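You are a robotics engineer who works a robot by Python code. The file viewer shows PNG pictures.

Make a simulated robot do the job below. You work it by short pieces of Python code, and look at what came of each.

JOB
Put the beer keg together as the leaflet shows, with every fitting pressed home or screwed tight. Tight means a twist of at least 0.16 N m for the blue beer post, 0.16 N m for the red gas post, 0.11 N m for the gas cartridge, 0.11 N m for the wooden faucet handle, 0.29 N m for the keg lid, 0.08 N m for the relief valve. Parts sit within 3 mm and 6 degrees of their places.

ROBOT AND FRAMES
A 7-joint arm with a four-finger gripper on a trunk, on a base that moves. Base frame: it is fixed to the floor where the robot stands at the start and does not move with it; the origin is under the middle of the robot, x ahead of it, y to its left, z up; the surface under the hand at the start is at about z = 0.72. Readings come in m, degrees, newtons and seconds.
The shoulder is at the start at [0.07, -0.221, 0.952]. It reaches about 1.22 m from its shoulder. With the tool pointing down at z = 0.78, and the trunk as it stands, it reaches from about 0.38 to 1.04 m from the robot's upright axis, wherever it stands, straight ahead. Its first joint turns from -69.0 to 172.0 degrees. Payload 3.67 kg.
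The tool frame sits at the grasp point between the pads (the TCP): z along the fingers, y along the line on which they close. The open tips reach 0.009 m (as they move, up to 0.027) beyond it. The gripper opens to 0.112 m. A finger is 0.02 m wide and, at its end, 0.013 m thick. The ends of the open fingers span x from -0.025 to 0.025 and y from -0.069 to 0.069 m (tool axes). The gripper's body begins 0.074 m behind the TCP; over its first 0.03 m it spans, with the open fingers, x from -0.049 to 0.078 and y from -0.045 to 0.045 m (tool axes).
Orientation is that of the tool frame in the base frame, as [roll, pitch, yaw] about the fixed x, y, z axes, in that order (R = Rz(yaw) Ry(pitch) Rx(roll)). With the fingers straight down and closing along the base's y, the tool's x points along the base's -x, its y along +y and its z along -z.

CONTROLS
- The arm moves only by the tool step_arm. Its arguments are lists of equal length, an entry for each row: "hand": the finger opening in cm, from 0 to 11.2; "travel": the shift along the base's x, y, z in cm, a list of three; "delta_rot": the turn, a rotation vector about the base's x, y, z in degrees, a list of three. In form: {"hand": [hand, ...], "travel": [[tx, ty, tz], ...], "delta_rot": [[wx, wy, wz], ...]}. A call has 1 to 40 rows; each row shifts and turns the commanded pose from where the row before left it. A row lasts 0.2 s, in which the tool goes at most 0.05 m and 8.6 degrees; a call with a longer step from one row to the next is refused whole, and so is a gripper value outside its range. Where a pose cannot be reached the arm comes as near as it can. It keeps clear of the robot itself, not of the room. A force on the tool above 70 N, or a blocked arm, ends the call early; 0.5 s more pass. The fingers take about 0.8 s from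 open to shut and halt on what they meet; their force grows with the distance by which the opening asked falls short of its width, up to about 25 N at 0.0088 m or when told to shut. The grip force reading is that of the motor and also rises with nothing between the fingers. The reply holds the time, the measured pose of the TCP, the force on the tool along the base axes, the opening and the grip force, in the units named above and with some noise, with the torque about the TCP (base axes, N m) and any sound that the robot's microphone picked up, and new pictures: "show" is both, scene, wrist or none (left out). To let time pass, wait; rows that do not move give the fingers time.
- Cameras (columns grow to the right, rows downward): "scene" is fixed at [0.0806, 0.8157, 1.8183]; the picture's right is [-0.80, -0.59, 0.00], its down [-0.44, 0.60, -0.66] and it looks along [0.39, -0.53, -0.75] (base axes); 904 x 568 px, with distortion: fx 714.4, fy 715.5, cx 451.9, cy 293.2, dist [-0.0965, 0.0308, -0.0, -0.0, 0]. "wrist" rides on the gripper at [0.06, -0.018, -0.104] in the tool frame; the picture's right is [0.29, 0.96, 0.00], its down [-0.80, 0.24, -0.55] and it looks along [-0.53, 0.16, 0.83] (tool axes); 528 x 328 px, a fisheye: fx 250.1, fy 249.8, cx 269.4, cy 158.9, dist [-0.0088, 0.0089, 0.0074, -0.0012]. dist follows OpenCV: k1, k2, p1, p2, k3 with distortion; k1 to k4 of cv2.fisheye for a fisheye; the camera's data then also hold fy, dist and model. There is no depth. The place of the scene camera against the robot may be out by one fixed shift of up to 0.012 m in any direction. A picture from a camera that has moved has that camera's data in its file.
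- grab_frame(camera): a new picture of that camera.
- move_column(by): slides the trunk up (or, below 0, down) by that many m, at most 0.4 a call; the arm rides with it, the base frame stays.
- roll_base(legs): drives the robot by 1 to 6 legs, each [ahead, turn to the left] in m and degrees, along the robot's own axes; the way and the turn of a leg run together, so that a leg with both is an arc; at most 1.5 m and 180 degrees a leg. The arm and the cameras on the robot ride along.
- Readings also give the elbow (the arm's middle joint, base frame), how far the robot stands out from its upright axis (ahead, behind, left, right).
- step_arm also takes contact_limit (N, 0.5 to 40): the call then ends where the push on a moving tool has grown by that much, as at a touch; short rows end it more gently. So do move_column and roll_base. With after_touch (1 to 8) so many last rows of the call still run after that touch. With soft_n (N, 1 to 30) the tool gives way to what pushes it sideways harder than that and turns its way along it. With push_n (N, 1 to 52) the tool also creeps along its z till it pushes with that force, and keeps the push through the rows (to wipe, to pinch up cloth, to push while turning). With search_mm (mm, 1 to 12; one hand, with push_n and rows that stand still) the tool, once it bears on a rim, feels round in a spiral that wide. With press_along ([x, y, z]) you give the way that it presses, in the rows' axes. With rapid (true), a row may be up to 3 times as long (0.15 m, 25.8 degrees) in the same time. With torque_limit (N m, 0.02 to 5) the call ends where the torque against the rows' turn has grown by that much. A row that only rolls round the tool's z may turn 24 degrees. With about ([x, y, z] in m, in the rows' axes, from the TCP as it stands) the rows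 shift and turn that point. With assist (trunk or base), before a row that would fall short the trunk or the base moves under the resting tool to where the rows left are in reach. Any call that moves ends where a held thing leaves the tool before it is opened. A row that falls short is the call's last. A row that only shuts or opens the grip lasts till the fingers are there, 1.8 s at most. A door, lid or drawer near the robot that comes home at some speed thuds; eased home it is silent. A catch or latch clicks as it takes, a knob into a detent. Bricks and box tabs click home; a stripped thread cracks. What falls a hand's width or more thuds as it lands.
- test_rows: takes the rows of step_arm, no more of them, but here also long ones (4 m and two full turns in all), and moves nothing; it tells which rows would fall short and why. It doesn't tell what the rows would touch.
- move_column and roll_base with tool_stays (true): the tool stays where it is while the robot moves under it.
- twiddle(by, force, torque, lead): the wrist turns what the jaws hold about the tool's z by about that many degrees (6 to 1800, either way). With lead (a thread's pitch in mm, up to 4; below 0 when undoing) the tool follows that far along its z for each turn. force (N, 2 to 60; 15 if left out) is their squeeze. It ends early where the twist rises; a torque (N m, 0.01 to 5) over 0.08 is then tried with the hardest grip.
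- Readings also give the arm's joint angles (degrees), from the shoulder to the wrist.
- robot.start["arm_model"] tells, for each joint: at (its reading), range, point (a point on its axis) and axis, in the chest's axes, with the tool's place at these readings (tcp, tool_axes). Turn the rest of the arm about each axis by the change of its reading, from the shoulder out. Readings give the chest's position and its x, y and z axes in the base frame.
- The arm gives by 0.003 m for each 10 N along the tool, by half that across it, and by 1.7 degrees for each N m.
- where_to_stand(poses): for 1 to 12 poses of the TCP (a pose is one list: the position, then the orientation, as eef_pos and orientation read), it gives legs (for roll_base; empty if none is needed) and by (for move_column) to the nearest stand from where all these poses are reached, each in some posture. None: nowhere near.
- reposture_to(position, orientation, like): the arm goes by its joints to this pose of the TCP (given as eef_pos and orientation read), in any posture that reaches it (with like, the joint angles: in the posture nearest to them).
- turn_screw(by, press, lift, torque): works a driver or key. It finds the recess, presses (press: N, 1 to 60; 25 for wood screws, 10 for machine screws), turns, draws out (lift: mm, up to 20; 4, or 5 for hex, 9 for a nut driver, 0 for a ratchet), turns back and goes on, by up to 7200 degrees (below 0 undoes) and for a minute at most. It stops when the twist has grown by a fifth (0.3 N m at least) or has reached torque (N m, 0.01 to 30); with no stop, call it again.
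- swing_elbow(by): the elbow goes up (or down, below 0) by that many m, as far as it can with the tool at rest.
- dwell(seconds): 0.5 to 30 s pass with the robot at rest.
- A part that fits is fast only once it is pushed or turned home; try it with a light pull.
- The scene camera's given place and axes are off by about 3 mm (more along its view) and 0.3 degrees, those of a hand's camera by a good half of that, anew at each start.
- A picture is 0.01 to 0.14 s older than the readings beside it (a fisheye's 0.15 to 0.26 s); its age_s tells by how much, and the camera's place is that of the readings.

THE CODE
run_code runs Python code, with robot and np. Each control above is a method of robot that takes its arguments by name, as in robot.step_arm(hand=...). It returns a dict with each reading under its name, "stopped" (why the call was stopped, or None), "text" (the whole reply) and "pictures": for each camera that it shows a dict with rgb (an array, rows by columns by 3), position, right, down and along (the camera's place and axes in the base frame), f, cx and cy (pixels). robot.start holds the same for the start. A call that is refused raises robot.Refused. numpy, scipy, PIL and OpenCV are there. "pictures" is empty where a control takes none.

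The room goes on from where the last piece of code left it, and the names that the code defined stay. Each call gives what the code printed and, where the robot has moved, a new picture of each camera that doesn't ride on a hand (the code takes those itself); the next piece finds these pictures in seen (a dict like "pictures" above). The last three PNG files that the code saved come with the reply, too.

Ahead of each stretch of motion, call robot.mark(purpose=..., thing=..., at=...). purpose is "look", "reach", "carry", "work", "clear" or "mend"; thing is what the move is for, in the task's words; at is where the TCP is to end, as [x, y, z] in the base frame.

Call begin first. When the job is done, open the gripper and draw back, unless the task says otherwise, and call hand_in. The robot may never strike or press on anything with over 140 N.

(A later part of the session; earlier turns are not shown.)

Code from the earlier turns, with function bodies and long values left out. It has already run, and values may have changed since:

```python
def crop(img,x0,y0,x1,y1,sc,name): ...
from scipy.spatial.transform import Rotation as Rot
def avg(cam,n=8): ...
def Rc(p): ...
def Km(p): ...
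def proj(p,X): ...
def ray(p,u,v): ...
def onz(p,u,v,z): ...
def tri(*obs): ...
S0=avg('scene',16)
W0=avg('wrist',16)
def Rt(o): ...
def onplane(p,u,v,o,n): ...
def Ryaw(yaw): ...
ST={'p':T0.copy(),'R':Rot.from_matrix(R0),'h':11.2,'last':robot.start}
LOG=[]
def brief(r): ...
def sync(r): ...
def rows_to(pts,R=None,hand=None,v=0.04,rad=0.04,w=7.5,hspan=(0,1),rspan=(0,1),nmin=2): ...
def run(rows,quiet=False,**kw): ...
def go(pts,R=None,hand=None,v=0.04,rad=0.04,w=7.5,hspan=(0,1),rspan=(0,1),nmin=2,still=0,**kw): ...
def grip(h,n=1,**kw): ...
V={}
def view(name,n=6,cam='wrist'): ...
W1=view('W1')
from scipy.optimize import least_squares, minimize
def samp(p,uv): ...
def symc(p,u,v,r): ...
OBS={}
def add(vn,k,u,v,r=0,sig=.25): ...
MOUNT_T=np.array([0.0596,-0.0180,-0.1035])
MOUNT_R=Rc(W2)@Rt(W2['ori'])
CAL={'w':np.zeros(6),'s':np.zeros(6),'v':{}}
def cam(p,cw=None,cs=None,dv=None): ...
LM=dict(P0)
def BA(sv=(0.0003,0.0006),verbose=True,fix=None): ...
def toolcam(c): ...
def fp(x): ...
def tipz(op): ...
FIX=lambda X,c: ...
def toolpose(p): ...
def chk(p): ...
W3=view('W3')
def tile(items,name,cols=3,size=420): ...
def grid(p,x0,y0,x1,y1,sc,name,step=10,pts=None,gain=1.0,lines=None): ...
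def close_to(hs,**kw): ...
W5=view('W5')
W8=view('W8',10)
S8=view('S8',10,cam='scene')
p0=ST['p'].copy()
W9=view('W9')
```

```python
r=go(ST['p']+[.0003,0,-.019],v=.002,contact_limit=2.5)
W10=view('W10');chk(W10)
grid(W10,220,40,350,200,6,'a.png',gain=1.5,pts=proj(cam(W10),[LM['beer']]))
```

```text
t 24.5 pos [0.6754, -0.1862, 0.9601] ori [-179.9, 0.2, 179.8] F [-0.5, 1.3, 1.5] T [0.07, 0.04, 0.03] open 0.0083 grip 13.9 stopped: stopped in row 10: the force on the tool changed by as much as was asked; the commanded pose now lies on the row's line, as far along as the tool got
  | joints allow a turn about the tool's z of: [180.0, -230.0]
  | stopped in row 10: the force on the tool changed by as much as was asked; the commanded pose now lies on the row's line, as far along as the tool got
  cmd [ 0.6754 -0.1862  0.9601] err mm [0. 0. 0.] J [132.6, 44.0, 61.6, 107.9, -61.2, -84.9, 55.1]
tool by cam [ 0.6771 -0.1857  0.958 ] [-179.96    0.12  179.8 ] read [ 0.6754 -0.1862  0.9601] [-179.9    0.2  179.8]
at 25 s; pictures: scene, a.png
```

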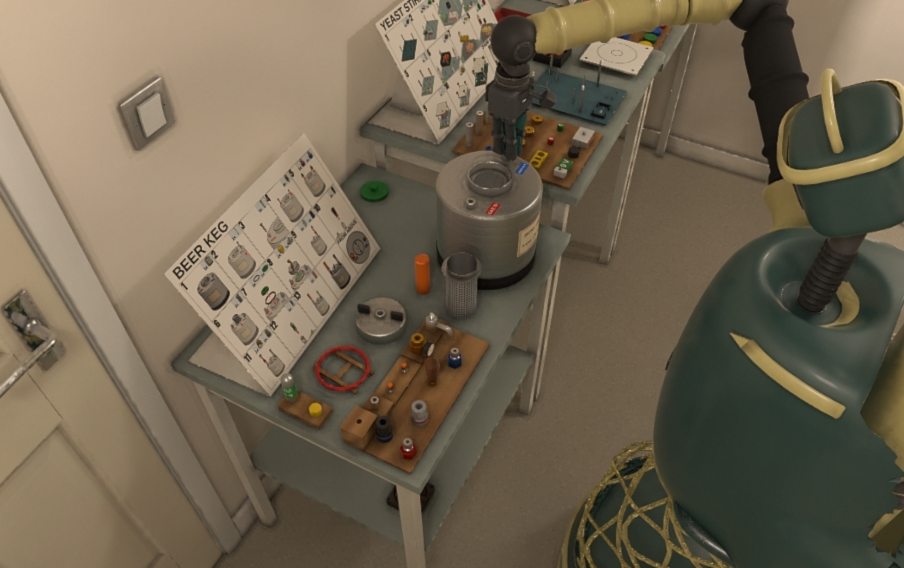

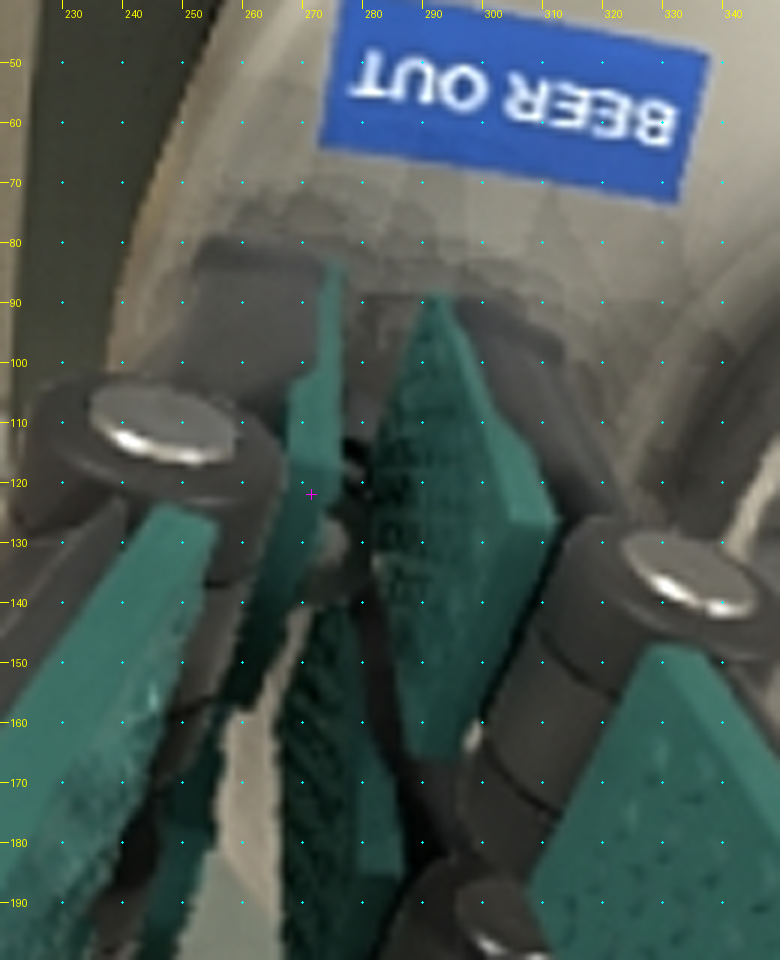

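```python
robot.mark(purpose='clear',thing='long dip tube',at=[0.6754,-0.186,0.98])
run(dict(hand=[1.4,2.2,2.4,2.4,2.4],travel=[[0,0,0.03],[0,0,.07],[0,0,.9],[0,0,1.0],[0,0,0]],delta_rot=[[0,0,0]]*5))
W11=view('W11');S11=view('S11',cam='scene');chk(W11)
def circ(c,r,n=36): a=np.linspace(0,2*np.pi,n,endpoint=False);return np.array(c)+np.c_[r*np.cos(a),r*np.sin(a),0*a]
grid(W11,230,70,310,150,10,'a.png',gain=1.3,pts=proj(cam(W11),[LM['beer']]),lines=[proj(cam(W11),circ(LM['beer'],.008))])
tile([(S11,507,153,15,1.5,None),(S0,507,153,15,1.5,None)],'b.png',2,size=600)
```

```text
t 26.5 pos [0.677, -0.1857, 0.9797] ori [179.8, 0.2, 179.8] F [-0.2, 0.4, -0.5] T [0.0, -0.01, 0.0] open 0.0236 grip 0.0 stopped: None
  | joints allow a turn about the tool's z of: [180.0, -230.0]
  cmd [ 0.6754 -0.1862  0.9801] err mm [ 1.6  0.5 -0.4] J [133.9, 43.6, 61.7, 106.7, -59.8, -86.0, 54.4]
tool by cam [ 0.6768 -0.1874  0.9799] [179.8    0.19 179.67] read [ 0.677  -0.1857  0.9797] [179.8   0.2 179.8]
at 27 s; pictures: scene, a.png, b.png
```

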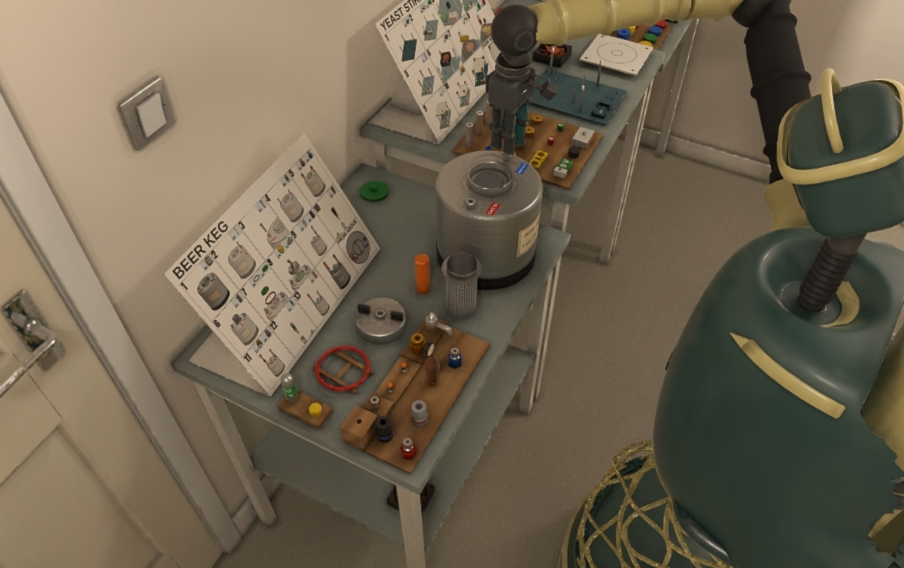

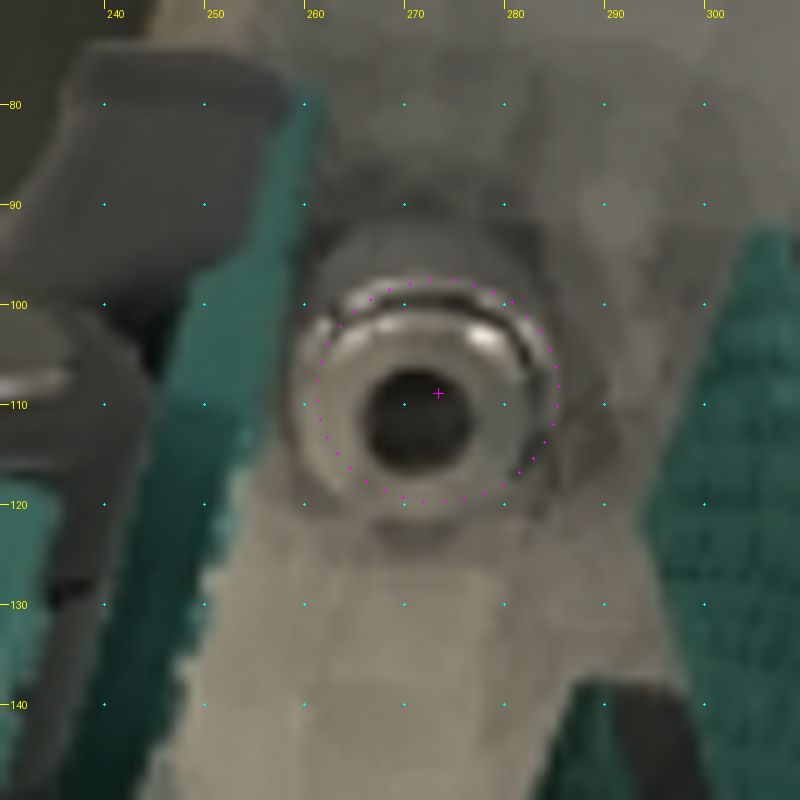

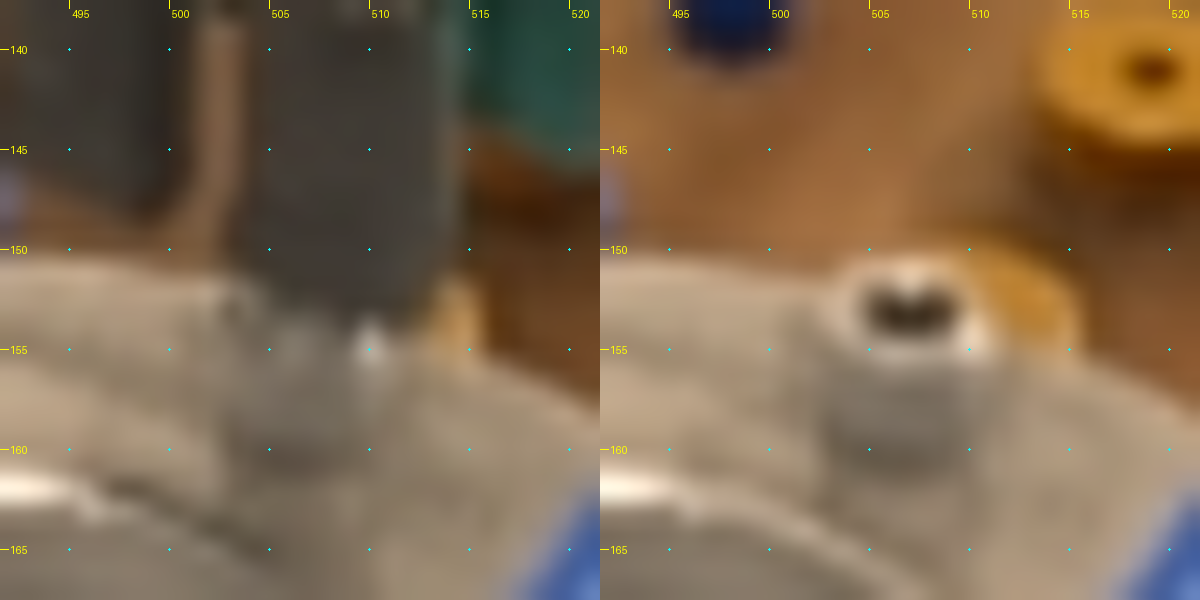

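```python
def wait(s=.5):
    r=robot.dwell(seconds=s);ST['last']=r;return r
wait();W12=view('W12');chk(W11);chk(W12)
for p in (W11,W12): print(symc(p,271.3,111.6,7),proj(cam(p),LM['beer']+[0,0,.002]))
grid(W12,0,0,528,328,2.8,'a.png',step=20,gain=1.3)
```

```text
tool by cam [ 0.6768 -0.1874  0.9799] [179.8    0.19 179.67] read [ 0.677  -0.1857  0.9797] [179.8   0.2 179.8]
tool by cam [ 0.6766 -0.1875  0.9799] [179.81   0.19 179.68] read [ 0.6768 -0.1857  0.9797] [179.8   0.1 179.8]
[271.2901 111.5678] [[273.4158 110.0276]]
[271.4355 111.7058] [[273.5234 110.2313]]
at 27 s; pictures: scene, a.png
```

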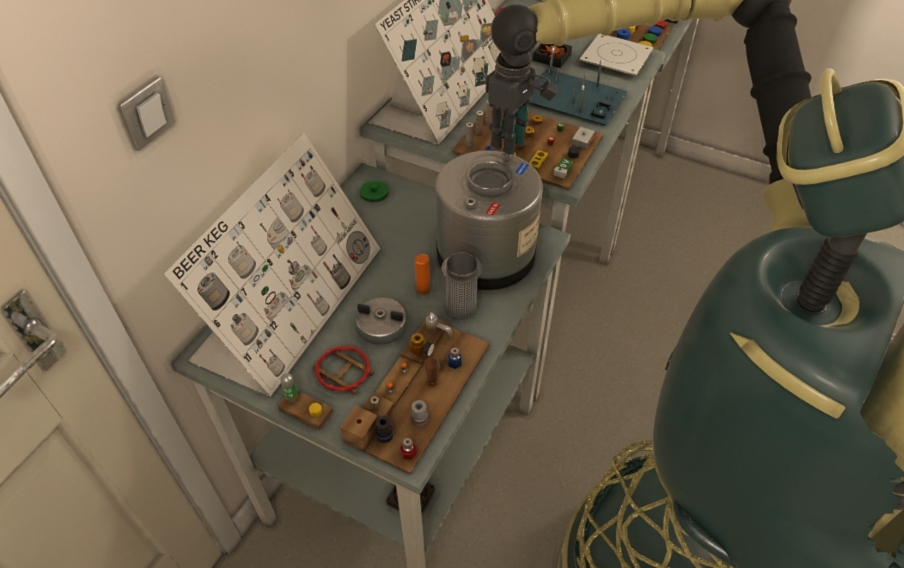

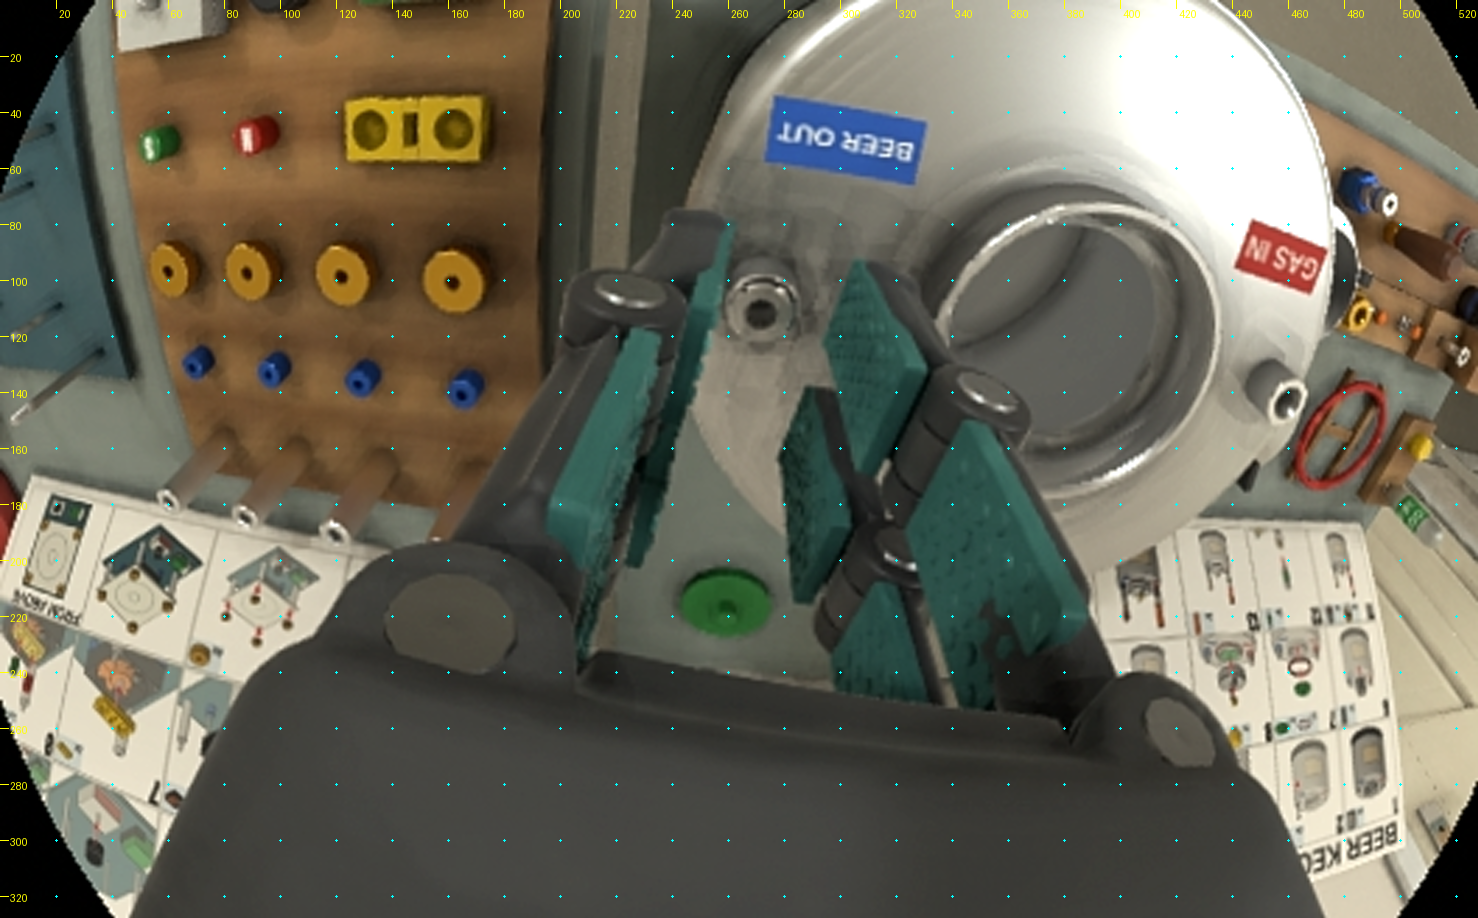

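```python
def remount():
    global MOUNT_T,MOUNT_R
    ws=[p for p in V.values() if p['model']=='fisheye']
    MOUNT_T=np.mean([Rt(p['ori']).T@(p['position']-p['eef']) for p in ws],0)
    MOUNT_R=Rot.from_matrix([Rc(p)@Rt(p['ori']) for p in ws]).mean().as_matrix()
remount();print(MOUNT_T,MOUNT_R)
def nominal(p):
    if 'nom' not in p:
        t,R=toolpose(p);Rm=Rot.from_matrix([R,Rt(p['ori'])]).mean().as_matrix();p['nom']=((t+p['eef'])/2,Rm)
    return p['nom']
def tool(p,dv=None):
    t,R=nominal(p)
    if dv is None: dv=p.get('dv',np.zeros(6))
    return t+dv[:3],Rot.from_rotvec(dv[3:]).as_matrix()@R
def cam(p,cw=None,cs=None,dv=None):
    q={k:p[k] for k in('f','fy','cx','cy','dist','model','rgb')}
    if p['model']=='fisheye':
        c=CAL['w'] if cw is None else cw
        t,R=tool(p,dv);pos=t+R@(MOUNT_T+c[:3]);M=Rot.from_rotvec(c[3:]).as_matrix()@MOUNT_R@R.T
    else:
        c=CAL['s'] if cs is None else cs
        pos=p['position']+c[:3];M=Rot.from_rotvec(c[3:]).as_matrix()@Rc(p)
    q['position']=pos;q['right'],q['down'],q['along']=M;return q
for p in V.values(): p.pop('dv',None)
def Rc(p): 
    M=np.array([p['right'],p['down'],p['along']])
    if 'age_s' in p: U,S,Vv=np.linalg.svd(M);return U@Vv
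    return M
def quadfit(p,C,col,half=.003):
    q=cam(p);C=np.array(C);z=C[:,2].mean();cen=C.mean(0);lines=[]
    for i in range(4):
        a,b=C[i],C[(i+1)%4];d=(b-a)/np.linalg.norm(b-a);n=np.array([d[1],-d[0],0]);n*=np.sign(np.dot(n,a-cen));pts=[]
        s=np.linspace(-half,half,41)
        for t in np.linspace(.15,.85,14):
            X=a+(b-a)*t+s[:,None]*n;uv=proj(q,X)
            if uv.min()<1 or uv[:,0].max()>p['rgb'].shape[1]-2 or uv[:,1].max()>p['rgb'].shape[0]-2: continue
            c=samp(p,uv);y=c@[.3,.59,.11];ch=(c[:,2]-c[:,0]) if col=='b' else (c[:,0]-c[:,1])
            if ch[:8].mean()-ch[-6:].mean()<25: continue
            g=np.gradient(y);g=np.clip(g,0,None);k=np.argmax(g[4:-4])+4;w=np.clip(g-.4*g[k],0,None)*(abs(np.arange(41)-k)<9)
            if w.sum()>0: pts.append(a+(b-a)*t+n*(w@s/w.sum()))
        if len(pts)<7: lines.append(None);continue
        pts=np.array(pts)[:,:2];off=(pts-a[:2])@n[:2];al=(pts-a[:2])@d[:2];ok=abs(off-np.median(off))<.0009
        if ok.sum()<7: lines.append(None);continue
        k=np.polyfit(al[ok],off[ok],1) if i%2==0 else [0,off[ok].mean()]
        lines.append((a[:2]+n[:2]*k[1],d[:2]+n[:2]*k[0]))
    out=[]
    for i in range(4):
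        l1,l2=lines[i-1],lines[i]
        if l1 is None or l2 is None: out.append(None);continue
        t=np.linalg.solve(np.c_[l1[1],-l2[1]],l2[0]-l1[0]);out.append(proj(q,np.r_[l1[0]+l1[1]*t[0],z])[0])
    return out
for nm,a,b in [('B',[(276.3,33.7),(331,43.7),(326.7,66),(272.7,57)],[(110.5,26),(133,24.7),(133.3,36.8),(110.6,38.2)]),('G',[(447.3,78),(474,89.3),(468.5,105),(440.5,94.5)],[(208.7,25.3),(239,27.4),(237.8,40.6),(207.7,37.7)])]:
    for i in range(4): LM[nm+str(i)],r=tri((cam(W12),*a[i]),(cam(W0),*b[i]));print(nm,i,LM[nm+str(i)],r)
def labels(vn,sig=.25):
    n=0
    for nm,col in(('B','b'),('G','r')):
        o=quadfit(V[vn],[LM[nm+str(i)] for i in range(4)],col)
        for i,uv in enumerate(o):
            if uv is not None: OBS[(vn,nm+str(i))]=(uv[0],uv[1],sig);n+=1
    return n
for vn in ['W0','W5','W6','W7','W8','W9','W10','W12','W1']: print(vn,labels(vn))
```

```text
[ 0.0593 -0.0183 -0.1032] [[ 0.2885  0.9575  0.0004]
 [-0.7971  0.2404 -0.5538]
 [-0.5304  0.1595  0.8326]]
B 0 [ 0.6299 -0.1965  0.916 ] [array([ 0. , -0.1]), array([-0.,  0.])]
B 1 [ 0.6243 -0.1606  0.9177] [array([ 0.1, -0.3]), array([-0. ,  0.1])]
B 2 [ 0.64   -0.1578  0.9175] [array([ 0. , -0.2]), array([-0. ,  0.1])]
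B 3 [ 0.646  -0.1941  0.9162] [array([-0.1,  0.3]), array([ 0. , -0.2])]
G 0 [ 0.6089 -0.0613  0.9194] [array([ 0., -0.]), array([-0.,  0.])]
G 1 [ 0.6035 -0.0261  0.919 ] [array([ 0.1, -0.4]), array([-0. ,  0.3])]
G 2 [ 0.6188 -0.0233  0.9194] [array([-0. ,  0.1]), array([ 0. , -0.1])]
G 3 [ 0.6238 -0.0591  0.9185] [array([-0. ,  0.1]), array([ 0. , -0.1])]
W0 8
W5 8
W6 8
W7 8
W8 8
W9 8
W10 8
W12 8
W1 0
at 27 s; pictures: none, as the robot has not moved
```

```python
from scipy.sparse import lil_matrix
def FIX(X,c):
    zs=np.array([X[k][2] for k in X if len(k)==2 and k[0] in 'BG'])
    o=list((MOUNT_T+c[:3]-[0.0596,-0.019,-0.1035])/[.0005,.0004,.001])+list((zs-zs.mean())/.0001)
    o+=[(X['beer'][2]-X['gas'][2])/.0001,(X['red'][2]-X['blue'][2])/.0001,(X['black'][2]-X['grey'][2])/.0001]
    o+=[(X['beerfl'][0]-X['beer'][0])/.0005,(X['beerfl'][1]-X['beer'][1])/.0005,(X['beerfl'][2]-X['beer'][2]-.002)/.001]
    return np.array(o)
LM['beerfl']=LM['beer']+[0,0,.002];add('W12','beerfl',271.4,111.7,r=7)
add('W12','gas',459.3,142.8,r=6,sig=.5)
for k in ('blue','reg','short'): add('W12',k,*proj(cam(W12),LM[k])[0],r=3,sig=.4)
labels('S0',.3)
BA(fix=FIX,sv=(.00046,.0008))
```

```text
far W12 blue [506.0974  74.8696] (np.float64(495.5819408248934), np.float64(72.46800173416938))
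cost 50.4 n 141 w mm [ 0.2548 -0.6768 -0.1356] deg [ 0.1809 -0.0389  0.0065] sd [0.4745 0.3875 0.8289]
s mm [-4.6853  1.1497  1.4052] deg [ 0.1273 -0.0337  0.0071]
W0 [ 0.01 -0.18  0.35] [-0.017  0.009 -0.011]
W1 [ 0.25 -0.98  0.47] [-0.048 -0.002  0.033]
W10 [-0.05 -0.14  0.54] [0.013 0.006 0.   ]
W12 [-0.1   0.17 -0.78] [-0.014 -0.004  0.003]
W2 [ 0.07 -0.19 -0.02] [-0.013 -0.009 -0.005]
W3 [-0.28 -0.17 -0.28] [ 0.008 -0.002  0.001]
W4 [ 0.03  0.42 -0.04] [ 0.012 -0.001  0.001]
W5 [ 0.15  0.74 -0.18] [ 0.084 -0.005 -0.016]
W6 [-0.06  0.32  0.07] [0.013 0.003 0.002]
W7 [ 0.46 -0.54  0.08] [-0.014 -0.016 -0.01 ]
W8 [-0.39  0.09  0.32] [ 0.015  0.017 -0.005]
W9 [-0.04  0.3  -0.74] [-0.018 -0.006  0.012]
B0 [ 0.6297 -0.1966  0.9183] sd [0.6 0.5 0.9] {'W0': (0.2, 0.0), 'W5': (0.3, -0.1), 'W6': (-0.0, -0.2), 'W7': (-0.1, -0.2), 'W8': (0.0, -0.0), 'W9': (-0.0, 0.1), 'W10': (-0.1, -0.0), 'W12': (-0.0, 0.1), 'S0': (0.1, 0.5)}
B1 [ 0.6242 -0.1614  0.9182] sd [0.6 0.5 0.9] {'W0': (-0.4, -0.2), 'W5': (-0.1, -0.0), 'W6': (0.1, -0.0), 'W7': (-0.1, 0.0), 'W8': (-0.1, -0.2), 'W9': (0.1, 0.1), 'W10': (0.0, 0.1), 'W12': (0.1, 0.0), 'S0': (0.3, -0.4)}
B2 [ 0.6398 -0.1587  0.9182] sd [0.6 0.5 0.9] {'W0': (-0.4, -0.1), 'W5': (-0.1, 0.0), 'W6': (0.1, 0.0), 'W7': (-0.1, 0.1), 'W8': (-0.1, -0.1), 'W9': (0.1, 0.1), 'W10': (0.1, 0.0), 'W12': (0.1, -0.0), 'S0': (-0.0, -0.4)}
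B3 [ 0.6455 -0.1943  0.9183] sd [0.6 0.5 0.9] {'W0': (0.2, -0.0), 'W5': (0.3, -0.2), 'W6': (-0.1, 0.1), 'W7': (-0.1, 0.1), 'W8': (0.0, 0.2), 'W9': (-0.0, -0.1), 'W10': (-0.1, -0.1), 'W12': (-0.0, 0.0), 'S0': (-0.2, 0.3)}
G0 [ 0.6089 -0.0619  0.9183] sd [0.6 0.5 0.9] {'W0': (0.2, -0.1), 'W5': (0.2, 0.1), 'W6': (-0.1, -0.0), 'W7': (0.0, 0.1), 'W8': (0.0, 0.0), 'W9': (-0.2, -0.0), 'W10': (-0.0, -0.0), 'W12': (-0.1, -0.0), 'S0': (0.1, 0.1)}
G1 [ 0.6035 -0.0268  0.9182] sd [0.6 0.5 0.9] {'W0': (-0.1, 0.1), 'W5': (-0.3, -0.0), 'W6': (-0.0, -0.1), 'W7': (0.0, 0.0), 'W8': (0.1, 0.0), 'W9': (0.0, 0.0), 'W10': (0.1, 0.1), 'W12': (0.1, -0.0), 'S0': (0.3, 0.0)}
G2 [ 0.619  -0.024   0.9182] sd [0.6 0.5 0.9] {'W0': (-0.1, 0.1), 'W5': (-0.3, 0.1), 'W6': (-0.1, -0.1), 'W7': (0.0, 0.1), 'W8': (0.1, 0.0), 'W9': (0.0, -0.1), 'W10': (0.1, 0.0), 'W12': (0.1, -0.0), 'S0': (-0.1, -0.1)}
G3 [ 0.6247 -0.0596  0.9183] sd [0.6 0.5 0.9] {'W0': (0.2, -0.0), 'W5': (0.2, 0.1), 'W6': (-0.1, 0.1), 'W7': (0.0, 0.1), 'W8': (0.0, 0.2), 'W9': (-0.1, -0.1), 'W10': (-0.0, -0.1), 'W12': (-0.1, -0.1), 'S0': (-0.2, -0.0)}
beer [ 0.6765 -0.1856  0.931 ] sd [0.7 0.5 0.9] {'S0': (-0.1, -0.0), 'W0': (-0.1, 0.5), 'W6': (0.1, 0.1), 'W5': (-0.2, -0.3), 'W7': (0.2, -0.3), 'W8': (-0.1, -0.3)}
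beerfl [ 0.677  -0.1857  0.9337] sd [0.7 0.5 1.3] {'W12': (0.0, -0.1)}
black [0.549  0.3734 0.77  ] sd [0.8 0.6 1.1] {'S0': (-0.1, 0.1), 'W0': (0.0, 0.0), 'W1': (-0.1, -0.3), 'W2': (0.0, 0.2)}
blue [0.5427 0.175  0.7642] sd [0.8 0.6 1.1] {'S0': (-0.0, -0.0), 'W0': (-0.0, 0.0), 'W12': (0.4, -0.1)}
gas [ 0.6515 -0.0232  0.931 ] sd [0.6 0.5 0.9] {'S0': (0.1, 0.1), 'W0': (0.1, -0.1), 'W1': (-0.1, 0.1), 'W6': (0.5, 0.3), 'W5': (-0.1, 0.2), 'W12': (-0.6, -0.4)}
grey [0.5194 0.3123 0.7699] sd [0.8 0.6 1.1] {'S0': (0.0, -0.1), 'W0': (0.0, 0.1), 'W1': (0.1, -0.0)}
leafBR [0.8551 0.0222 0.7222] sd [1.8 1.4 2.4] {'S0': (-0.4, -0.4), 'W0': (0.1, -0.2), 'W2': (0.1, -0.3)}
lidhole [0.7185 0.1812 0.7539] sd [0.9 0.6 1.2] {'S0': (-0.0, -0.2), 'W0': (-0.0, -0.1), 'W1': (0.0, 0.2), 'W2': (0.1, -0.1), 'W5': (-0.0, -0.0)}
long [0.5839 0.3952 0.9167] sd [0.7 0.5 1. ] {'S0': (-0.1, -0.1), 'W0': (0.0, 0.1), 'W1': (-0.0, 0.1), 'W2': (0.1, -0.1), 'W3': (-0.1, -0.1)}
pop1 [0.5987 0.2961 0.748 ] sd [0.8 0.6 1.2] {'S0': (0.2, 0.2), 'W0': (0.1, 0.1), 'W1': (0.0, -0.0), 'W2': (-0.1, 0.2)}
pop2 [0.6066 0.2469 0.7478] sd [0.8 0.6 1.1] {'S0': (0.0, 0.1), 'W0': (-0.0, 0.0), 'W1': (-0.0, 0.0), 'W2': (-0.0, -0.0), 'W5': (0.1, 0.0)}
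red [0.4941 0.3754 0.7642] sd [0.8 0.6 1.1] {'S0': (-0.1, 0.0), 'W0': (-0.1, 0.0), 'W1': (-0.0, -0.2)}
reg [0.6146 0.1952 0.7683] sd [0.8 0.6 1. ] {'S0': (0.0, -0.0), 'W0': (0.0, -0.1), 'W1': (-0.2, 0.2), 'W2': (0.0, -0.2), 'W5': (0.2, 0.1), 'W12': (-0.1, 0.1)}
relief [0.6748 0.4118 0.7444] sd [1.3 0.9 2. ] {'S0': (0.1, 0.0), 'W0': (0.0, -0.2), 'W2': (-0.0, 0.2)}
short [0.5914 0.3453 0.7661] sd [0.8 0.6 1.1] {'S0': (0.1, -0.1), 'W0': (0.0, -0.1), 'W1': (0.0, -0.1), 'W2': (-0.2, -0.0), 'W3': (0.1, 0.1), 'W4': (0.1, 0.0), 'W12': (-0.2, 0.2)}
sleeve [0.71   0.0581 0.8072] sd [1.2 1.  1.7] {'S0': (-0.3, 0.4), 'W0': (-0.1, -0.8), 'W2': (-0.3, 0.6)}
tablec [0.4434 0.4132 0.7161] sd [1.3 1.1 2. ] {'S0': (0.4, 0.1), 'W0': (-0.0, 0.7)}
at 27 s; pictures: none, as the robot has not moved
```

```python
for a,b in zip([(249.5,46.3),(295,51),(288.7,89.5),(246,84.5)],[(364.5,58),(392,65),(385,90),(357.5,84)]):
    print(tri((cam(W3),*a),(cam(W1),*b)))
YK=188.75
ex=np.array([np.cos(np.radians(8.75)),np.sin(np.radians(8.75)),0]);ey=np.array([-ex[1],ex[0],0]);ez=np.array([0,0,1.])
def resync_cmd(): pass
tg=LM['short']+[-.0008,0,.065]
robot.mark(purpose='reach',thing='short gas tube',at=list(LM['short']+[0,0,.0215]))
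go([ST['p']+[0,0.01,.035],[0.61,0.20,0.99],tg+[0,0,.06],tg],R=Ryaw(YK),hand=2.2,v=.045,rad=[.03,.1,.05],still=2)
W13=view('W13');chk(W13)
grid(W13,150,20,380,200,6,'a.png',gain=1.5,pts=proj(cam(W13),[LM[k] for k in('short','pop1','pop2','black')]))
```

```text
(array([0.5668, 0.3669, 0.7652]), [array([-0. ,  0.1]), array([ 0. , -0.1])])
(array([0.5578, 0.4155, 0.7673]), [array([-0. ,  0.5]), array([ 0. , -0.3])])
(array([0.6021, 0.4228, 0.768 ]), [array([0., 0.]), array([-0., -0.])])
(array([0.6117, 0.3746, 0.7625]), [array([-0. , -0.1]), array([0., 0.])])
t 30.9 pos [0.5917, 0.3458, 0.8321] ori [179.8, -0.2, -171.4] F [-0.4, -0.3, -0.1] T [0.0, 0.01, 0.01] open 0.022 grip 0.0 stopped: None
  | mean force: [0.45, -0.08, -0.26]
  | joints allow a turn about the tool's z of: [100.0, -250.0]
  cmd [0.5906 0.3453 0.8311] err mm [1.1 0.5 1. ] J [121.3, -9.2, 69.0, 86.7, -54.9, -69.1, 74.7]
tool by cam [0.5901 0.3461 0.8321] [ 179.71   -0.21 -171.28] read [0.5917 0.3458 0.8321] [ 179.8   -0.2 -171.4]
at 31 s; pictures: scene, a.png
```

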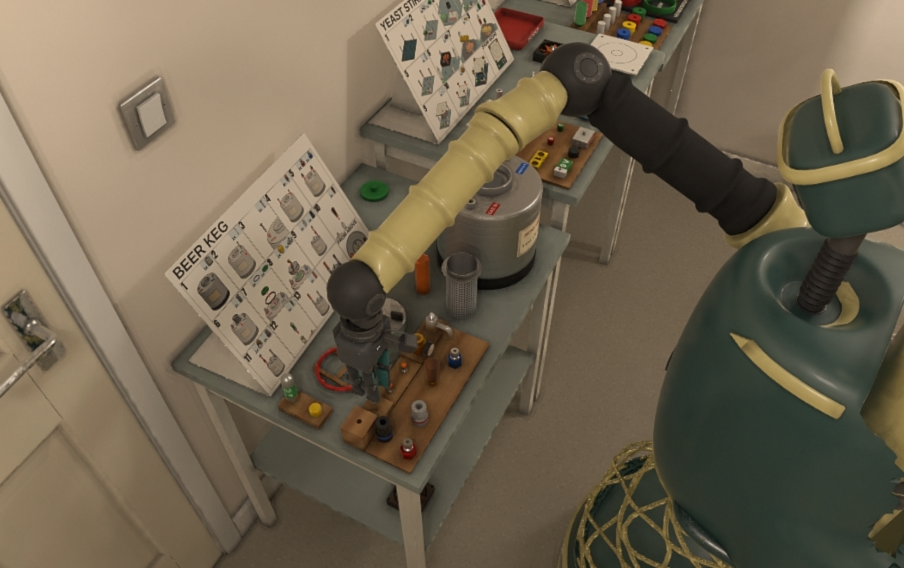

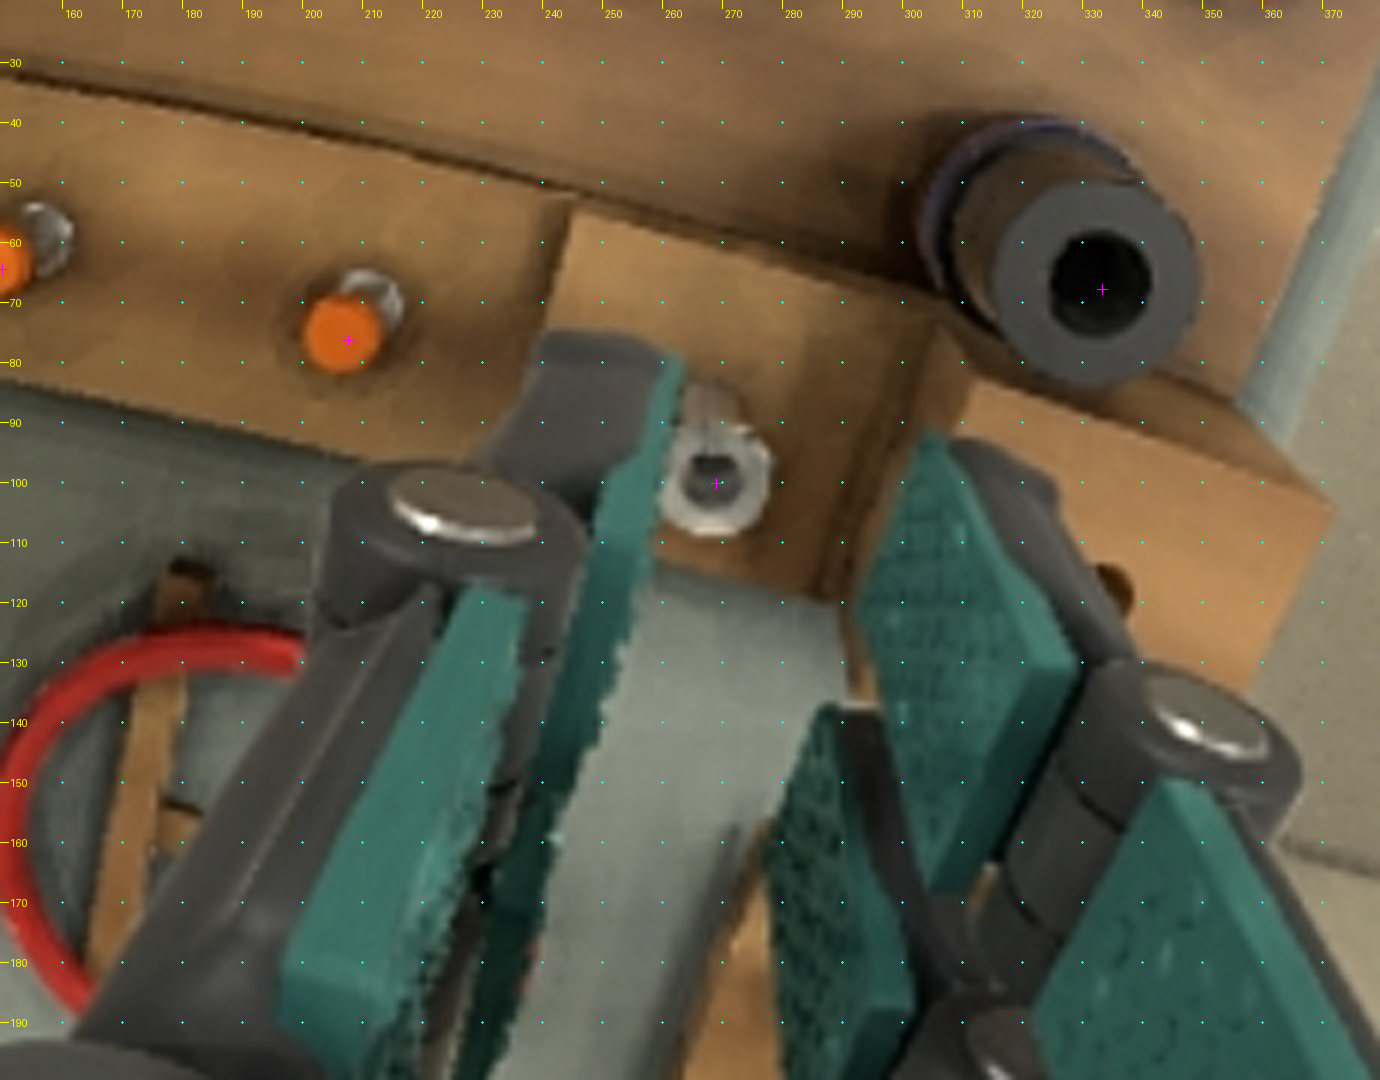

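```python
def loc(vn,sv=(.00046,.0008),pr=True):
    p=V[vn];A=[(LM[k],*o) for (v,k),o in OBS.items() if v==vn]
    if A:
        X=np.array([a[0] for a in A]);U=np.array([a[1:3] for a in A]);sg=np.array([a[3] for a in A])[:,None]
        f=lambda dv:np.r_[((proj(cam(p,dv=dv),X)-U)/np.hypot(sg,.15)).ravel(),dv/np.repeat(sv,3)]
        s=least_squares(f,np.zeros(6),x_scale=1e-3,loss='soft_l1',f_scale=2);p['dv']=s.x
        if pr: print('loc',vn,len(A),'dv',np.round(s.x[:3]*1e3,2),'rms px',np.round(np.sqrt(np.mean((proj(cam(p),X)-U)**2)),2))
    t,R=tool(p)
    if pr: print('  true',t,np.round(Rot.from_matrix(R).as_euler('xyz',degrees=True),2),'minus cmd mm',np.round((t-ST['p'])*1e3,1))
    return t,R
def auto(vn,ks,sig=.3):
    p=V[vn];q=cam(p)
    for k,rm in ks.items():
        uv=proj(q,LM[k])[0];r=rm/np.linalg.norm(LM[k]-q['position'])*q['f']
        if min(uv)<r or uv[0]>527-r or uv[1]>327-r: continue
        c=symc(p,*uv,max(r,3))
        if np.linalg.norm(c-uv)<2.5: OBS[(vn,k)]=(c[0],c[1],sig)
        else: print('no',k,uv,c)
def sync(r,rot=True):
    ST['p']=np.array(r['eef_pos'])
    if rot: ST['R']=Rot.from_euler('xyz',r['orientation'],degrees=True)
def run(rows,quiet=False,**kw):
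    n=len(rows['hand']);r=None
    for i in range(0,n,40):
        sub={k:v[i:i+40] for k,v in rows.items()};p0=ST['p'].copy();R0_=ST['R']
        r=robot.step_arm(**sub,**kw)
        tr=np.sum(sub['travel'],0)/100;ST['p']=ST['p']+tr
        for d in sub['delta_rot']: ST['R']=Rot.from_rotvec(d,degrees=True)*ST['R']
        ST['h']=sub['hand'][-1];ST['last']=r;LOG.append(r['text'])
        if r['stopped'] or any(k in kw for k in('push_n','soft_n')):
            m=np.array(r['eef_pos']);Pp=np.r_[[p0],p0+np.cumsum(sub['travel'],0)/100]
            if 'contact_limit' in kw and np.linalg.norm(tr)>0:
                D=np.concatenate([np.linspace(a,b,30) for a,b in zip(Pp[:-1],Pp[1:])]);ST['p']=D[np.argmin(np.linalg.norm(D-m,axis=1))]
            elif 'push_n' in kw and 'search_mm' not in kw and 'soft_n' not in kw: ST['p'][2]=m[2]
            elif 'torque_limit' in kw: ST['p'][2]=m[2]
            else: ST['p']=m
            if np.abs(sub['delta_rot']).sum()>1 and r['stopped']: ST['R']=Ryaw(r['orientation'][2])
        if r['stopped']: break
    if not quiet: brief(r);print('  cmd',ST['p'],'err mm',np.round((np.array(r['eef_pos'])-ST['p'])*1000,1),'J',r['joint angles'])
    return r
def brief(r):
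    print('t',r['time'],'pos',r['eef_pos'],'ori',r['orientation'],'F',r['wrist_force'],'T',r['torque'],'open',r['opening'],'grip',r['grip_force'],'STOP' if r['stopped'] else '')
    known=('time','eef_pos','orientation','wrist_force','torque:','opening','grip_force','joint angles','elbow','trunk travel','robot x','stands out','chest')
    for l in r['text'].split('\n'):
        if l.strip() and not l.startswith(known): print('  |',l)
def level(Rtrue,gain=.7):
    z=Rtrue[:,2];return np.degrees(np.cross(z,[0,0,-1.]))*gain
def golevel(pts,Rtrue,**kw):
    Rk=ST['R'];r=go(pts,R=level(Rtrue),**kw);ST['R']=Rk;return r
auto('W13',dict(short=.005,pop1=.0045,black=.008));t,R=loc('W13')
tg=LM['short']+[0,0,.0265-.005]
golevel(ST['p']+tg-t,R,hand=1.9,v=.015,hspan=(0,.5),still=1)
W14=view('W14');auto('W14',dict(short=.0045,pop1=.0045,black=.008));t,R=loc('W14');print('part in tool mm',R.T@(LM['short']-t)*1e3)
grid(W14,190,50,380,200,6,'a.png',gain=1.5,pts=proj(cam(W14),[LM[k] for k in('short','pop1','pop2','black')]))
```

```text
loc W13 3 dv [ 0.33  0.81 -0.16] rms px 0.24
  true [0.5912 0.3468 0.832 ] [ 179.74   -0.2  -171.34] minus cmd mm [0.6 1.5 0.8]
t 32.7 pos [0.5917, 0.346, 0.7876] ori [-179.9, -0.1, -171.4] F [0.3, -0.1, 0.4] T [-0.03, -0.03, 0.01] open 0.019 grip 0.1 
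  | joints allow a turn about the tool's z of: [90.0, -250.0]
  cmd [0.5908 0.3438 0.7868] err mm [0.9 2.2 0.8] J [119.2, -10.3, 66.5, 87.6, -57.0, -66.1, 75.8]
loc W14 3 dv [-0.07  0.56 -0.56] rms px 0.53
  true [0.5918 0.3459 0.7865] [-179.86    0.01 -171.38] minus cmd mm [ 1.   2.1 -0.3]
part in tool mm [ 0.4846 -0.473  20.3622]
at 33 s; pictures: scene, a.png
```

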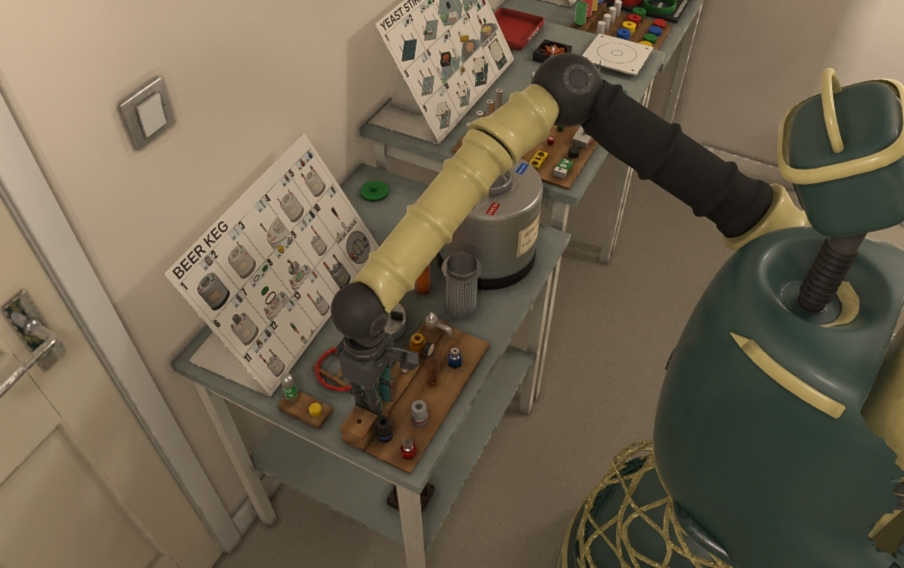

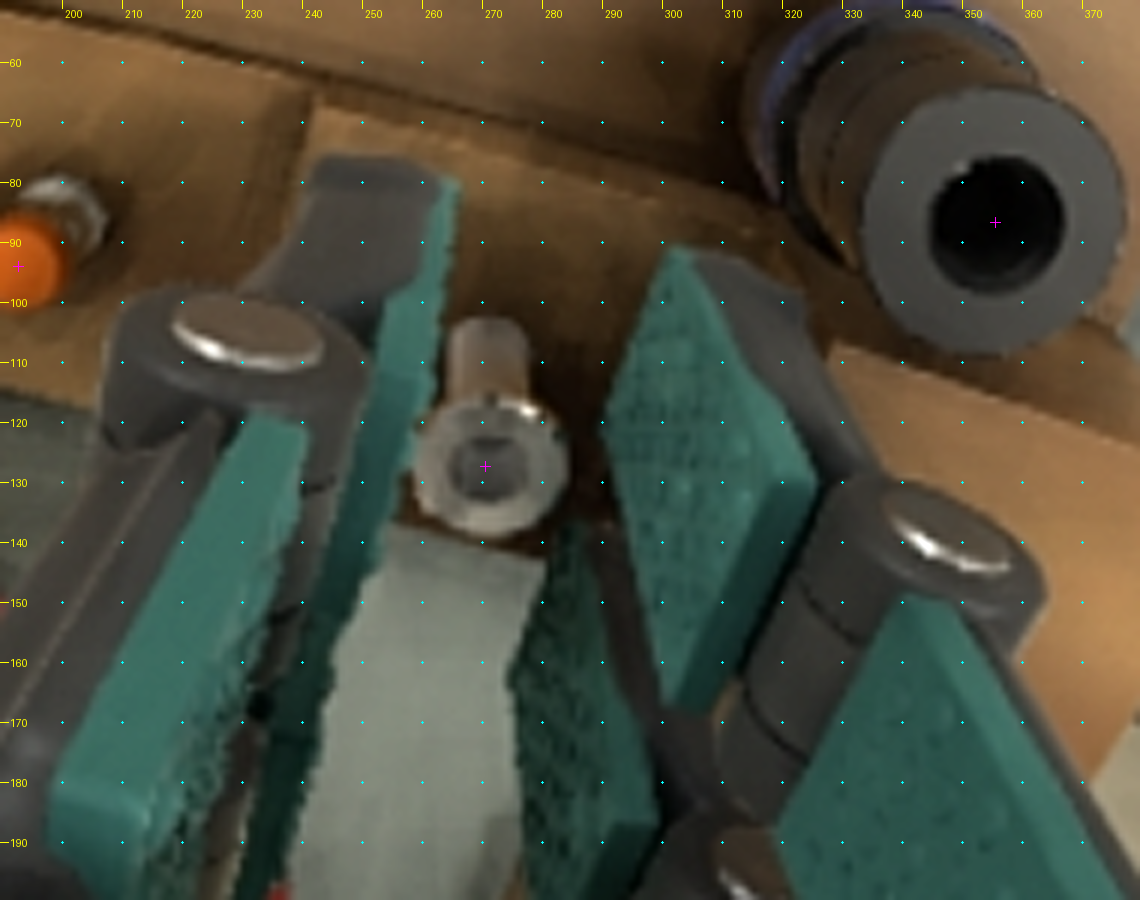

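```python
r=close_to([1.4,1.0,0.6])
if 0.006<r['opening']<0.013:
    robot.mark(purpose='carry',thing='short gas tube',at=list(LM['gas']+[0,0,.027]))
    p0=ST['p'].copy();tg=LM['gas']+[-.001,0,.085]
    go([p0+[0,0,.09],[0.625,0.15,1.02],tg+[0,0,.01],tg],v=.04,rad=[.04,.08,.02],still=2)
    W15=view('W15');S15=view('S15',cam='scene');labels('W15');t,R=loc('W15')
    ax=[t+R[:,2]*d for d in(.0205,.05,.06,.07)]
    grid(W15,150,20,380,200,5,'a.png',gain=1.3,pts=proj(cam(W15),ax+[LM['gas']]))
    tile([(S15,470,190,25,1.5,proj(cam(S15),ax+[LM['gas']]))],'b.png',1,size=900)
```

```text
t 34.3 pos [0.5919, 0.3448, 0.787] ori [-179.9, -0.1, -171.4] F [0.3, -0.3, 0.1] T [-0.02, -0.02, 0.02] open 0.0089 grip 5.8 
  | mean force: [0.13, 0.22, -0.06]
  | joints allow a turn about the tool's z of: [90.0, -250.0]
  cmd [0.5908 0.3438 0.7868] err mm [1.1 1.  0.2] J [119.2, -10.3, 66.4, 87.7, -57.0, -66.0, 75.8]
t 38.0 pos [0.6511, -0.0215, 1.0169] ori [-179.9, -0.1, -171.4] F [0.2, 0.3, 0.1] T [0.02, -0.01, 0.0] open 0.0089 grip 4.7 
  | mean force: [0.22, 0.25, -0.28]
  | joints allow a turn about the tool's z of: [170.0, -240.0]
  cmd [ 0.6505 -0.0232  1.016 ] err mm [0.6 1.7 0.9] J [133.0, 29.1, 68.7, 103.4, -53.8, -84.6, 56.6]
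loc W15 6 dv [ 0.82 -1.46 -0.59] rms px 0.18
  true [ 0.6514 -0.0226  1.0162] [-179.85   -0.06 -171.31] minus cmd mm [0.9 0.6 0.2]
at 38 s; pictures: scene, a.png, b.png
```

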